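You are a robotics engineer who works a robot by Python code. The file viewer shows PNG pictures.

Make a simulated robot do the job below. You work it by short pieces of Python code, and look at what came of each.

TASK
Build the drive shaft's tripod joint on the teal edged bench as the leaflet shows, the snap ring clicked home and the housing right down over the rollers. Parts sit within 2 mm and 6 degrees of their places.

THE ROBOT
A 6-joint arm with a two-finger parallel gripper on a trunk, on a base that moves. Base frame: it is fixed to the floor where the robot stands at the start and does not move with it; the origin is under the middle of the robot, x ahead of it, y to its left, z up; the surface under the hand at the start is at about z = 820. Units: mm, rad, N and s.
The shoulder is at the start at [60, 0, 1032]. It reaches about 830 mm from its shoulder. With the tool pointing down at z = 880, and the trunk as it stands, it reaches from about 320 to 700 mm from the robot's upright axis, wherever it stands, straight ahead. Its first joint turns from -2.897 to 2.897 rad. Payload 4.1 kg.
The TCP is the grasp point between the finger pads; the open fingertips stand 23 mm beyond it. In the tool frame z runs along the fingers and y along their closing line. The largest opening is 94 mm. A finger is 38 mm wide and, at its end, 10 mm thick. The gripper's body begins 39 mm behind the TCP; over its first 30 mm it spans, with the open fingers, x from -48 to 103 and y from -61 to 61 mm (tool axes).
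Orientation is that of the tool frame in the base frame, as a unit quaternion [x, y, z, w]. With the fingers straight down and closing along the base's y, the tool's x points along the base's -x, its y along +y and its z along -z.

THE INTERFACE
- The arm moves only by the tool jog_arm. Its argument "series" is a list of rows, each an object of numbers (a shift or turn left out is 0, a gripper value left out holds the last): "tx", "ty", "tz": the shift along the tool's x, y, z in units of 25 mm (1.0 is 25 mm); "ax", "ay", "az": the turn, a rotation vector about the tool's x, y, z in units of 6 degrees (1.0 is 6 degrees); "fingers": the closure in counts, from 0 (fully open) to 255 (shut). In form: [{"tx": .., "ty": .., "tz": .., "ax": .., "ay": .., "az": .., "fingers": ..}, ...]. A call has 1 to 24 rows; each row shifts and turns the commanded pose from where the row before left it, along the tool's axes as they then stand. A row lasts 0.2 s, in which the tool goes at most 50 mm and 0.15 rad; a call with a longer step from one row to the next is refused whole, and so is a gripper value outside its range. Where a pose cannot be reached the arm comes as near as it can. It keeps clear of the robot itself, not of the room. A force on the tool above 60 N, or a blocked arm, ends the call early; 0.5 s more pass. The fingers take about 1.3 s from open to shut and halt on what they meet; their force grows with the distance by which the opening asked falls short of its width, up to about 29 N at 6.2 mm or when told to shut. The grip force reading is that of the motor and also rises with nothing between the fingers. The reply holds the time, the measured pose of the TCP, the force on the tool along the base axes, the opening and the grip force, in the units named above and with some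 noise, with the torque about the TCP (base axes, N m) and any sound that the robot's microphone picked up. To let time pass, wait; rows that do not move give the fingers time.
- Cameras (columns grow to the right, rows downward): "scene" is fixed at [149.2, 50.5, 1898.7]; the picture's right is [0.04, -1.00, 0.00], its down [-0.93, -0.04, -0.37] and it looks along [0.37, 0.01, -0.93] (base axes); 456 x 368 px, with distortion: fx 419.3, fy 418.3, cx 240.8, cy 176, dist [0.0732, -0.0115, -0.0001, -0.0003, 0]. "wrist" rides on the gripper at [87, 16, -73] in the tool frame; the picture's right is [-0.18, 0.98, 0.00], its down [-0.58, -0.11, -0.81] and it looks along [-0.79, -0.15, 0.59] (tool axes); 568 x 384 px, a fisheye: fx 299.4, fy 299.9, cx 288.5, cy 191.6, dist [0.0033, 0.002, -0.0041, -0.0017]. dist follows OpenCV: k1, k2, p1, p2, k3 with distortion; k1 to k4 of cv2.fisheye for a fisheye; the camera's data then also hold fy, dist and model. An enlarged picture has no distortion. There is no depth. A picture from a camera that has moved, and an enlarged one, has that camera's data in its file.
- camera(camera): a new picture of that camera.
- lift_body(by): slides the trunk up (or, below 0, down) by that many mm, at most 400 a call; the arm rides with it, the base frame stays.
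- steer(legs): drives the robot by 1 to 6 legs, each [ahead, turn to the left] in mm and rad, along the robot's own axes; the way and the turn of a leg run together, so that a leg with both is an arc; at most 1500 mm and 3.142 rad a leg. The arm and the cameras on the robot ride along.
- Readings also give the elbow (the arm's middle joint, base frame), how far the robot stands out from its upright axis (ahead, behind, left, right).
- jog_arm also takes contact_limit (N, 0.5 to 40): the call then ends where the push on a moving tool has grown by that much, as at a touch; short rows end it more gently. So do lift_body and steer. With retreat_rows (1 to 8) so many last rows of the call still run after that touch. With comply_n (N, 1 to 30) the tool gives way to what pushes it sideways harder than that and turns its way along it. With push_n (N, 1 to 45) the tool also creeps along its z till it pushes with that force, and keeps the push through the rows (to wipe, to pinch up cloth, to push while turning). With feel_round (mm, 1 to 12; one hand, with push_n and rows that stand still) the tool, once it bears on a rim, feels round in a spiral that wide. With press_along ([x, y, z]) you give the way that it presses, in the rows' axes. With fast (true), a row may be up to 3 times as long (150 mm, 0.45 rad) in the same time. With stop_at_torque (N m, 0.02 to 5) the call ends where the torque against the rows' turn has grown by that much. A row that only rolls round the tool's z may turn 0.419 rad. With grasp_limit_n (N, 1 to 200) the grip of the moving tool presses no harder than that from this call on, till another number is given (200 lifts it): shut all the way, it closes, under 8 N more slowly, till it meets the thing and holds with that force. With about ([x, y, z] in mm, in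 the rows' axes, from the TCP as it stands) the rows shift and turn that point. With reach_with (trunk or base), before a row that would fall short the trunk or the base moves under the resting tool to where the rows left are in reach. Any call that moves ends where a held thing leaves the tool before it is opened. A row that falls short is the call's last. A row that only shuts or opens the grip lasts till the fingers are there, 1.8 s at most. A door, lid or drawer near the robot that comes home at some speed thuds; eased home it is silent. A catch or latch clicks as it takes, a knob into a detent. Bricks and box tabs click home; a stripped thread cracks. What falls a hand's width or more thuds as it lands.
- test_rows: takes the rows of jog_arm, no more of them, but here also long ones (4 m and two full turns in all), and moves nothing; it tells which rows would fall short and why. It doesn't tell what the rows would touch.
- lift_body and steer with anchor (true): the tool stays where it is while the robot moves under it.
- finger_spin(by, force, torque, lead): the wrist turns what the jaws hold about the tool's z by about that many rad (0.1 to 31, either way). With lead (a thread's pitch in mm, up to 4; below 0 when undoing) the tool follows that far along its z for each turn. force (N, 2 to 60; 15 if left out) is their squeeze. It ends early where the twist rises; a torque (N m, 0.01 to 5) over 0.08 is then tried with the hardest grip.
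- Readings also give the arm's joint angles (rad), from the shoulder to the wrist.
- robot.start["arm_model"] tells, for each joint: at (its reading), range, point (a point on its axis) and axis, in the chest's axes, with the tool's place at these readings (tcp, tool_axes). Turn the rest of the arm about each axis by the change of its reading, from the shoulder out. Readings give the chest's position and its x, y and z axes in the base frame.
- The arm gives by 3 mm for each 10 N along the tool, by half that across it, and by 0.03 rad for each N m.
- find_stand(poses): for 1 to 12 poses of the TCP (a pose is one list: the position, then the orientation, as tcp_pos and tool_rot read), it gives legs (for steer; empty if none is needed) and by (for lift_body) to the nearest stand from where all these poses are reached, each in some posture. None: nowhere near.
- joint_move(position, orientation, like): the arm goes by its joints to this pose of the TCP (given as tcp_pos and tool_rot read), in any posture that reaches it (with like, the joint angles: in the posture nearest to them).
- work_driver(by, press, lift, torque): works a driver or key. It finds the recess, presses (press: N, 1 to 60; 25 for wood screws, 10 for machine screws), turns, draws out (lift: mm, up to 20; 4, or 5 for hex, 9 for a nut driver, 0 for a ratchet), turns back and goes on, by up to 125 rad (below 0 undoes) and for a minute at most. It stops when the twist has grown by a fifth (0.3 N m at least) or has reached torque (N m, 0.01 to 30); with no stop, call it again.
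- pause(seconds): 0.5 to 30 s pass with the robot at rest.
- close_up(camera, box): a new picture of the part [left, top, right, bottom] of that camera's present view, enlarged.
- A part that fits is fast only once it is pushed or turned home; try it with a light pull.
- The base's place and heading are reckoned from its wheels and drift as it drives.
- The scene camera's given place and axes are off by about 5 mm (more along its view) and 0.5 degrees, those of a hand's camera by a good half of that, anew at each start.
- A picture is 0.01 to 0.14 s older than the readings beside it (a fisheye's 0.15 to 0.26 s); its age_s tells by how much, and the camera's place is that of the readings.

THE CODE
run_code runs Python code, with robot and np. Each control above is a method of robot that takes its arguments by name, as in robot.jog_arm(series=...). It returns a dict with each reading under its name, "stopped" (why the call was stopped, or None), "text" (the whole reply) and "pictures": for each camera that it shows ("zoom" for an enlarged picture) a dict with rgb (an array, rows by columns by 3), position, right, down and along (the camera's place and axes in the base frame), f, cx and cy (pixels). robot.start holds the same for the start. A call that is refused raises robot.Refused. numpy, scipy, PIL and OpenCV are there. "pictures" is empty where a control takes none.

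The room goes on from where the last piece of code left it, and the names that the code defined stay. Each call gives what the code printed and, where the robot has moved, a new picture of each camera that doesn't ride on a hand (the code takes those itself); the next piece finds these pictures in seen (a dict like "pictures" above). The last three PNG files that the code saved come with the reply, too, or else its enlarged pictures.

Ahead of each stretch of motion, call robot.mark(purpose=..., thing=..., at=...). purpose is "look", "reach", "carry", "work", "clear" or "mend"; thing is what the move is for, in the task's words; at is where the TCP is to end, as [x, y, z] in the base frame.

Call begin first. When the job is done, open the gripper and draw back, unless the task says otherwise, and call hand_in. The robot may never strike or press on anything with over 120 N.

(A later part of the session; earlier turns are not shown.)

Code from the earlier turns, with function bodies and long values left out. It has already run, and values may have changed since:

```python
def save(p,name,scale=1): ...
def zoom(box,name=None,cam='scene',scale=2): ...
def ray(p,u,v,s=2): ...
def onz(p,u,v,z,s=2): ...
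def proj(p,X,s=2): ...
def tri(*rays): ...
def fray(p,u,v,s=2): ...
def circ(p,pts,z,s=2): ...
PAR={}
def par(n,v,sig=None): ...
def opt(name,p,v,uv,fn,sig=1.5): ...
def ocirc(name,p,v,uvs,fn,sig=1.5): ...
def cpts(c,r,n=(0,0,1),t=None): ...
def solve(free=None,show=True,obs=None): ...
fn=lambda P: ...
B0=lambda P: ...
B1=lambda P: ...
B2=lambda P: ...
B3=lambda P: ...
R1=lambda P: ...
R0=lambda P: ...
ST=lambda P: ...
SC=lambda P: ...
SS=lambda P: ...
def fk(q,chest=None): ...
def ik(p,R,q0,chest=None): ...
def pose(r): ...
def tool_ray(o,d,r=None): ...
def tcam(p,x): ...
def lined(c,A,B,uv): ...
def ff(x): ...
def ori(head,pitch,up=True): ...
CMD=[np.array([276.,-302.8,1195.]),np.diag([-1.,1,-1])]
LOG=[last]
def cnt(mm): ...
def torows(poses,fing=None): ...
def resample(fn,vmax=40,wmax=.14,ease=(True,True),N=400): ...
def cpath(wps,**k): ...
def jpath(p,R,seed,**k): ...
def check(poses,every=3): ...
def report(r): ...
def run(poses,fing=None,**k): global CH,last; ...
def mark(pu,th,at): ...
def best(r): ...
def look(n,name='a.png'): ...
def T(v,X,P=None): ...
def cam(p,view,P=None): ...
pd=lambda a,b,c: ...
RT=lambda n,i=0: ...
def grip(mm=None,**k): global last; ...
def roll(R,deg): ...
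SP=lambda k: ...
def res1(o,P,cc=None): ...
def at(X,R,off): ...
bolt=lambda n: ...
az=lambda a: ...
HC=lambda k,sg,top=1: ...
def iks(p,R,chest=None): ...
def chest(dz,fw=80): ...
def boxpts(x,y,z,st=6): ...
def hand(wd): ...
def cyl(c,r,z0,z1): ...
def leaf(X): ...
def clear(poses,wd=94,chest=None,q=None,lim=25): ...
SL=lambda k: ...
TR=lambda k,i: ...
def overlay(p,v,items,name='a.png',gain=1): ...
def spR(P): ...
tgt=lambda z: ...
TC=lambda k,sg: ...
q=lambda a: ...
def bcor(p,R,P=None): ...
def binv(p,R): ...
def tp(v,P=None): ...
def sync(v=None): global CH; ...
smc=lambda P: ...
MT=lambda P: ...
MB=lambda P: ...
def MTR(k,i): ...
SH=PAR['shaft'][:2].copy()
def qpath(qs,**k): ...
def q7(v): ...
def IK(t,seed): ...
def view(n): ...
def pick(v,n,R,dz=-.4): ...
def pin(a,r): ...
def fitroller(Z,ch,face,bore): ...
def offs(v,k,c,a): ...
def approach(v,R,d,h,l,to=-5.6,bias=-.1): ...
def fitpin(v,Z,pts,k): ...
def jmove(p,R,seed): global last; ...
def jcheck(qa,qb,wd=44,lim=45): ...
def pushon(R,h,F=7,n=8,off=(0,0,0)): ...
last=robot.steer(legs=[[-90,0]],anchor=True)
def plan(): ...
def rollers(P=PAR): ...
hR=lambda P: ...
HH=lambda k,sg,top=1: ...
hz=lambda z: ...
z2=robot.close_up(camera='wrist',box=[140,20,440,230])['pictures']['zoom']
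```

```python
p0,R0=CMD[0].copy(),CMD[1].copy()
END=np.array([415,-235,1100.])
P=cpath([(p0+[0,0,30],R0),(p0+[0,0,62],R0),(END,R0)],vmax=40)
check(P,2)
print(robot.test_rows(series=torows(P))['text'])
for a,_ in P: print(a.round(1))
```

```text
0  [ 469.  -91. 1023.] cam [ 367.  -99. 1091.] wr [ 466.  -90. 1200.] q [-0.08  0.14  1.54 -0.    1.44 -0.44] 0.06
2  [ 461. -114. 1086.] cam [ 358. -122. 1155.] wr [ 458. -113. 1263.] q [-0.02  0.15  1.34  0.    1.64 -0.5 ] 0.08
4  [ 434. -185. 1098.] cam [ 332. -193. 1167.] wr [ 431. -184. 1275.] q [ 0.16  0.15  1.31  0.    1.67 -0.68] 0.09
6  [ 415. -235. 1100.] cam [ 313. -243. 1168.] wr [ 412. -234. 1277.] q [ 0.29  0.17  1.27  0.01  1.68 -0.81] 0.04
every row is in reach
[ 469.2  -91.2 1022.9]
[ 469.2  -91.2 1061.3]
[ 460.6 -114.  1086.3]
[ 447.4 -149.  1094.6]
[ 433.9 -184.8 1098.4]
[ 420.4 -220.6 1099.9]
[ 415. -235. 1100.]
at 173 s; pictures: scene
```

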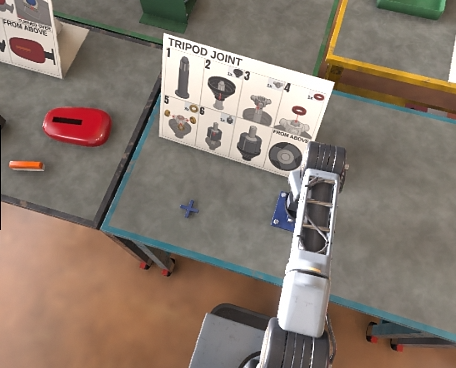

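```python
mark('clear','housing',END)
grip(60)
w=look('v59','a.png')
if last['width']>50 and not last['stopped']:
    P=cpath([(p0+[0,0,30],R0),(p0+[0,0,64],R0),(END,R0)],vmax=34)
    run(P)
    print(last['text'])
    z=zoom([270,160,340,235],'b.png')
    w=look('v60','c.png')
```

```text
t 174.8 tcp [ 469.6  -91.1 1003.7] d [0.4 0.1 0. ] dR [-1.  4. -0.] F [-0.2, 0.4, -0.8] M [0.0, -0.04, 0.0] w 59.6 0.1 stop: None
{'mean force': [-0.25, 0.45, -1.99], "joints allow a turn about the tool's z of": [3.316, -2.443]}
v59 [ 468.75  -91.35 1003.07] cam in tool [ 87.61  15.36 -73.97] tcp-best [0.85 0.25 0.63] [ 0.4  1.6 -1.6]
t 176.9 tcp [ 412.  -234.5 1095.3] d [-3.   0.5 -4.7] dR [ 1. 10.  2.] F [0.3, -0.1, -0.1] M [0.0, 0.01, -0.01] w 59.6 0.1 stop: None
{"joints allow a turn about the tool's z of": [3.665, -2.094]}
time: 176.9
tcp_pos: [412.0, -234.5, 1095.3]
tool_rot: [-0.131, 0.991, -0.002, 0.003]
ft_force: [0.3, -0.1, -0.1]
moment: [0.0, 0.01, -0.01]
width: 59.6
gripper_force: 0.1
joint angles: [0.291, 0.173, 0.0, 1.288, 0.0, 1.674, -0.812]
elbow: [127.9, -61.9, 1197.5]
joints allow a turn about the tool's z of: [3.665, -2.094]
trunk travel left (down, up): [-327.0, 263.0]
robot x, y, heading: [-6.9, 2.1, -0.255]
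stands out: [513.0, 263.0, 270.0, 268.0]
chest position: [-3.9, 0.5, 896.2]
chest axes: [[0.9671, -0.2546, -0.0001], [0.2546, 0.9671, 0.0], [0.0001, 0.0, 1.0]]
v60 [ 413.16 -234.47 1094.04] cam in tool [ 87.44  15.83 -74.34] tcp-best [-1.16 -0.03  1.26] [ 0.2 -0.8 -0.5]
at 177 s; pictures: scene, a.png, b.png, c.png
```

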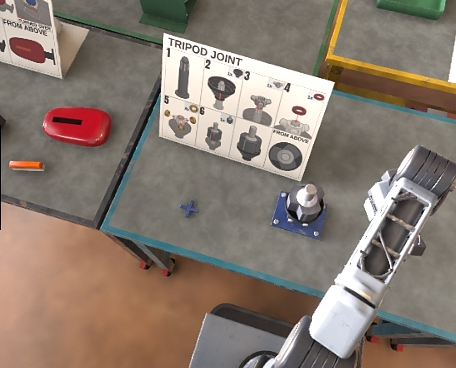

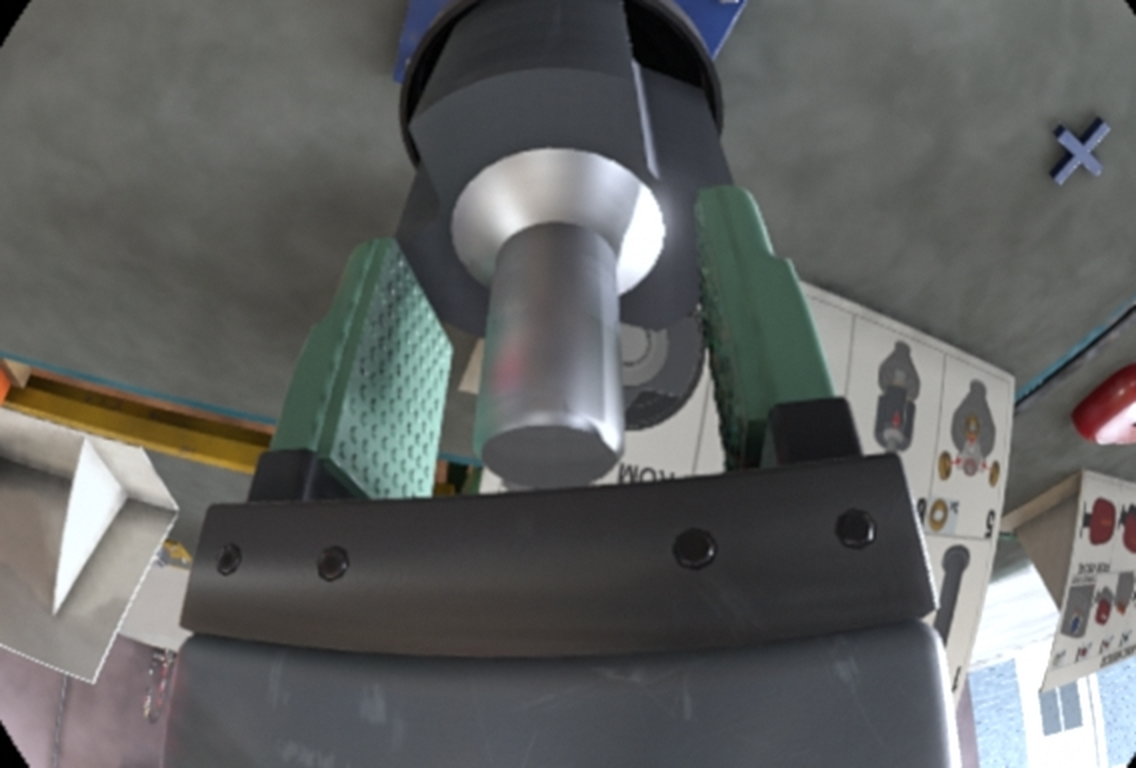

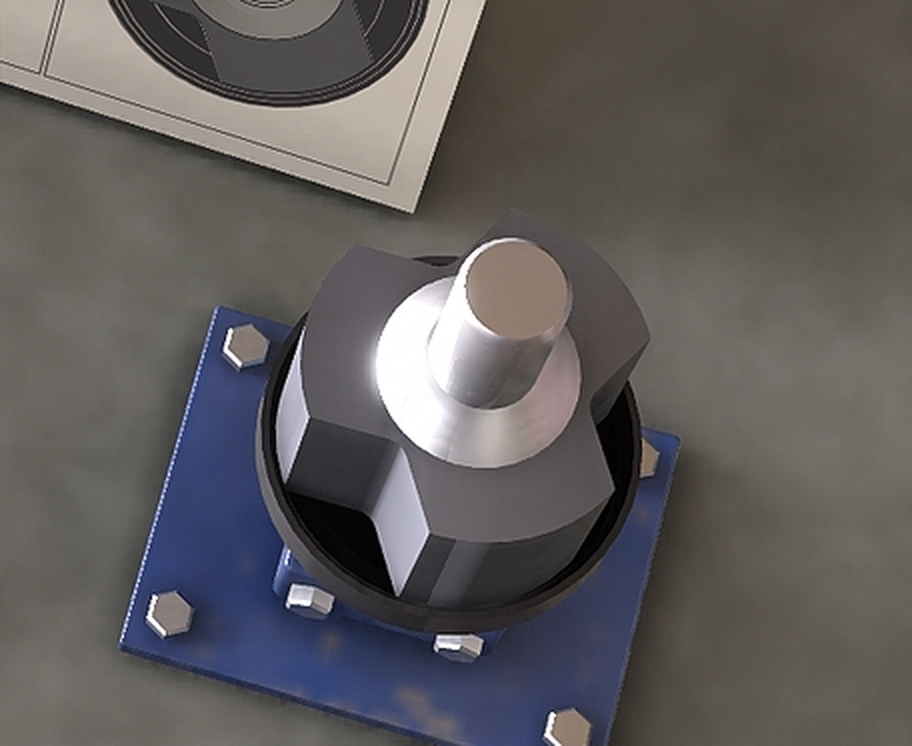

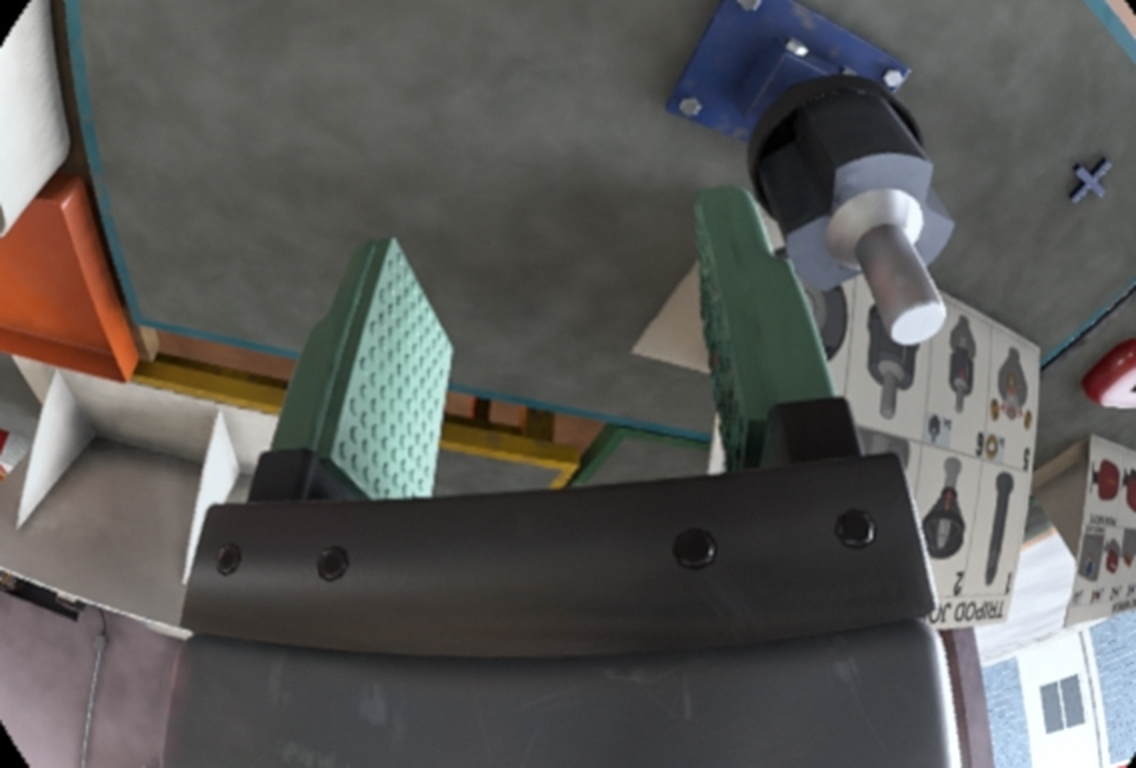

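```python
def circ(r,zz,n=48): 
    a=np.linspace(0,2*np.pi,n,endpoint=False);return np.c_[SH[0]+r*np.cos(a),SH[1]+r*np.sin(a),np.full(n,zz)]
items=[circ(42.2,968.2),circ(24.2,968.2),circ(12.2,1024.5,24),circ(46.8,919.2)]
for d in (75.4,195.4,315.4):
    items.append(np.array([[SH[0]+r*np.cos(np.radians(d)),SH[1]+r*np.sin(np.radians(d)),968.2] for r in np.linspace(26,42,6)]))
z=zoom([278,175,334,231])
overlay(z,'scene',items,'a.png',1.2)
z2=robot.close_up(camera='wrist',box=[350,15,500,185])['pictures']['zoom']
overlay(z2,'v60',items,'b.png',1.5)
z3=zoom([100,60,456,330],'c.png')
print([ (round(l['time'],1),l.get('sound') or [s for s in l['text'].split('\n') if 'sound' in s or 'heard' in s]) for l in LOG if ('sound' in l['text'] or 'heard' in l['text'])])
```

```text
[(62.5, ['heard: snap']), (63.6, ['heard: pop']), (80.7, ['heard: snap']), (84.0, ['heard: pop']), (91.3, ['heard: snap'])]
at 177 s; pictures: a.png, b.png, c.png
```

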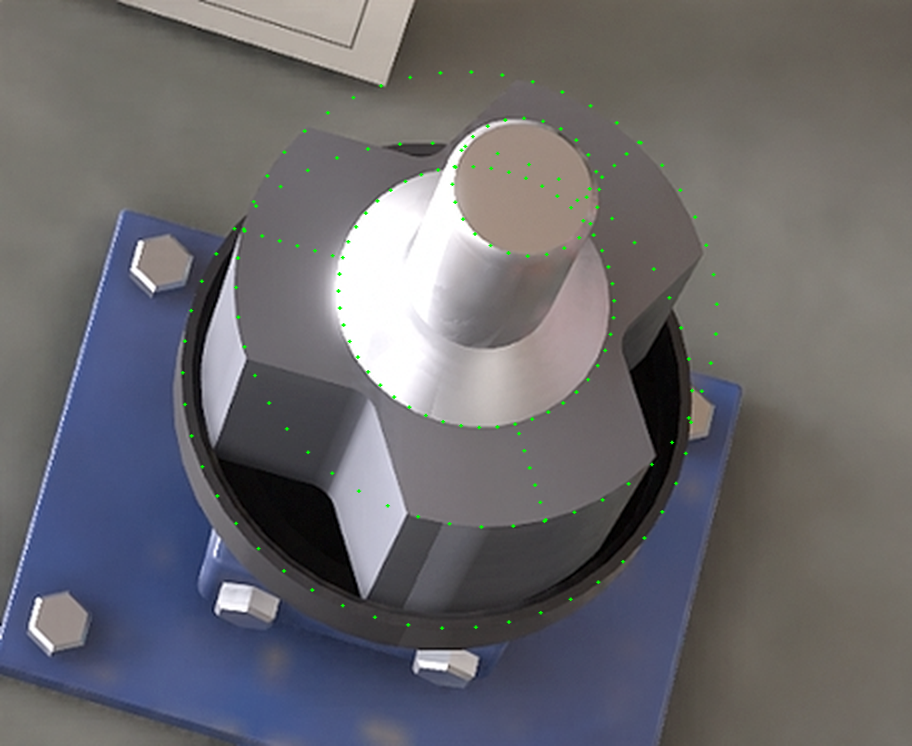

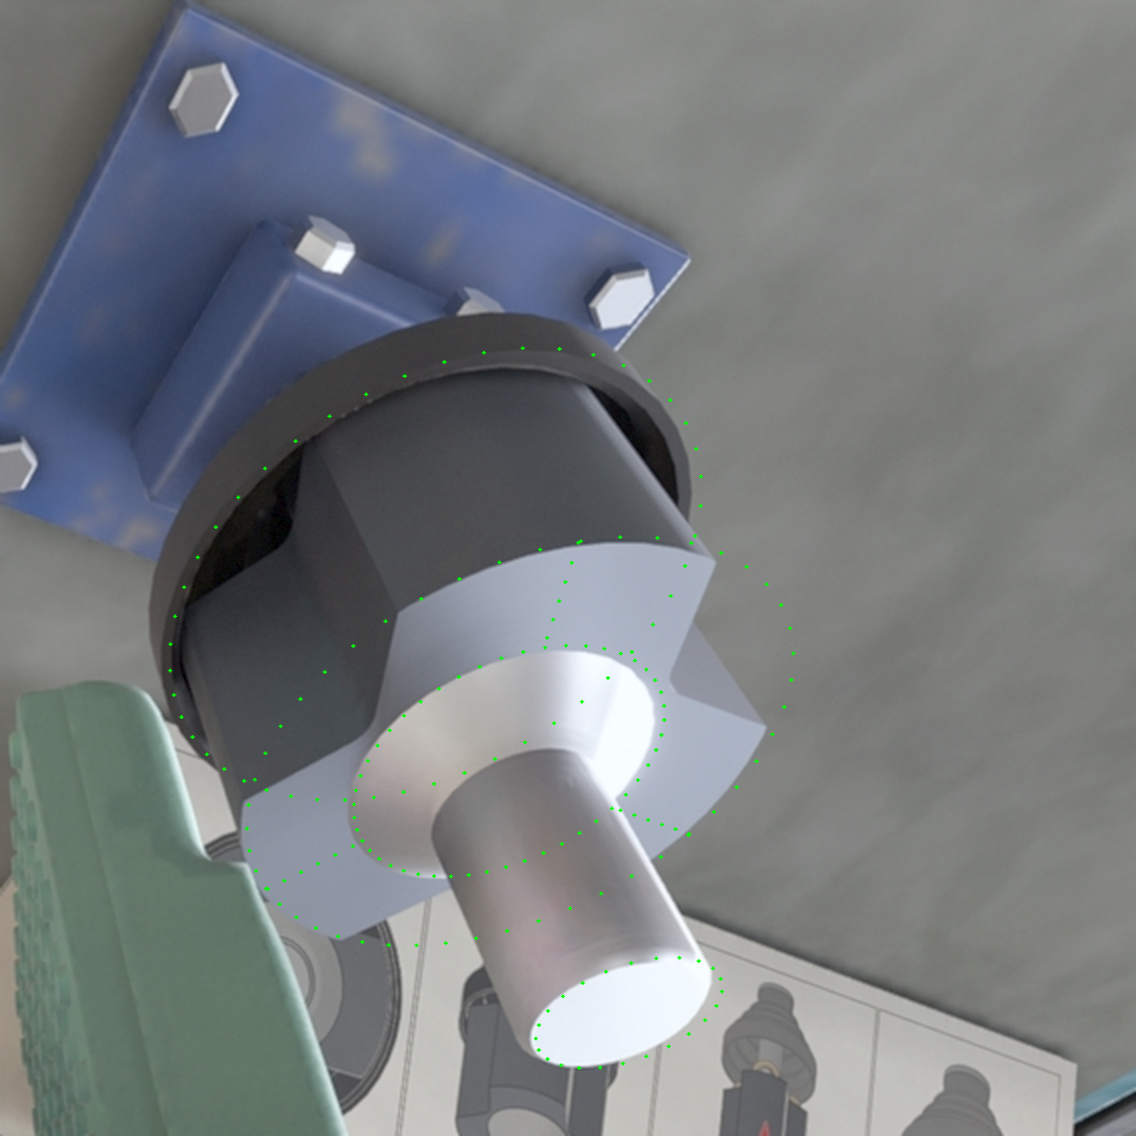

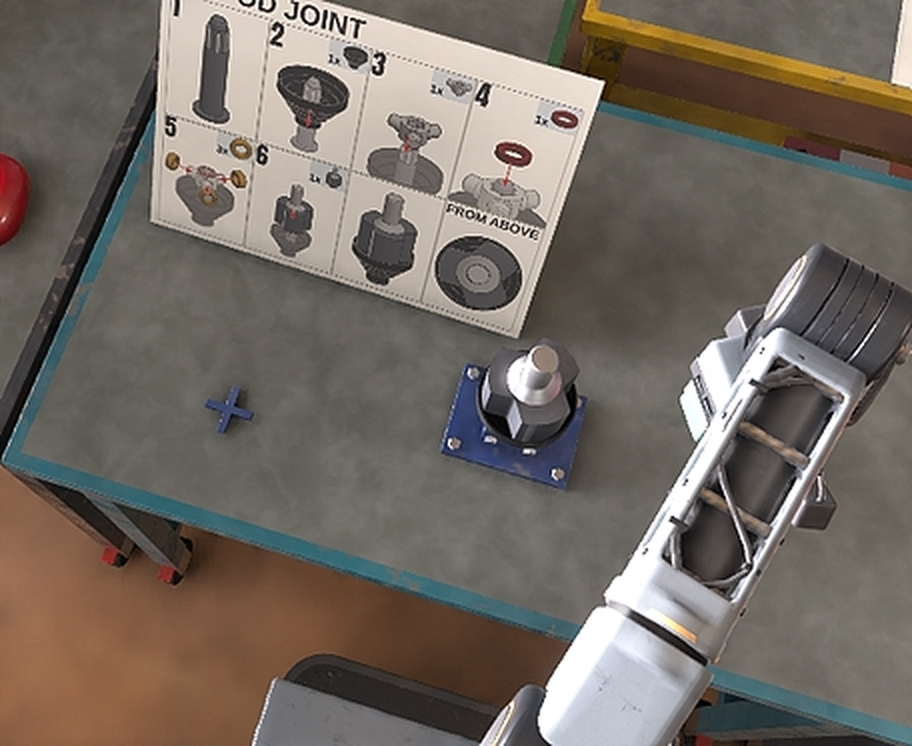

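Request:
hand_in()

```text
Handed in.
```

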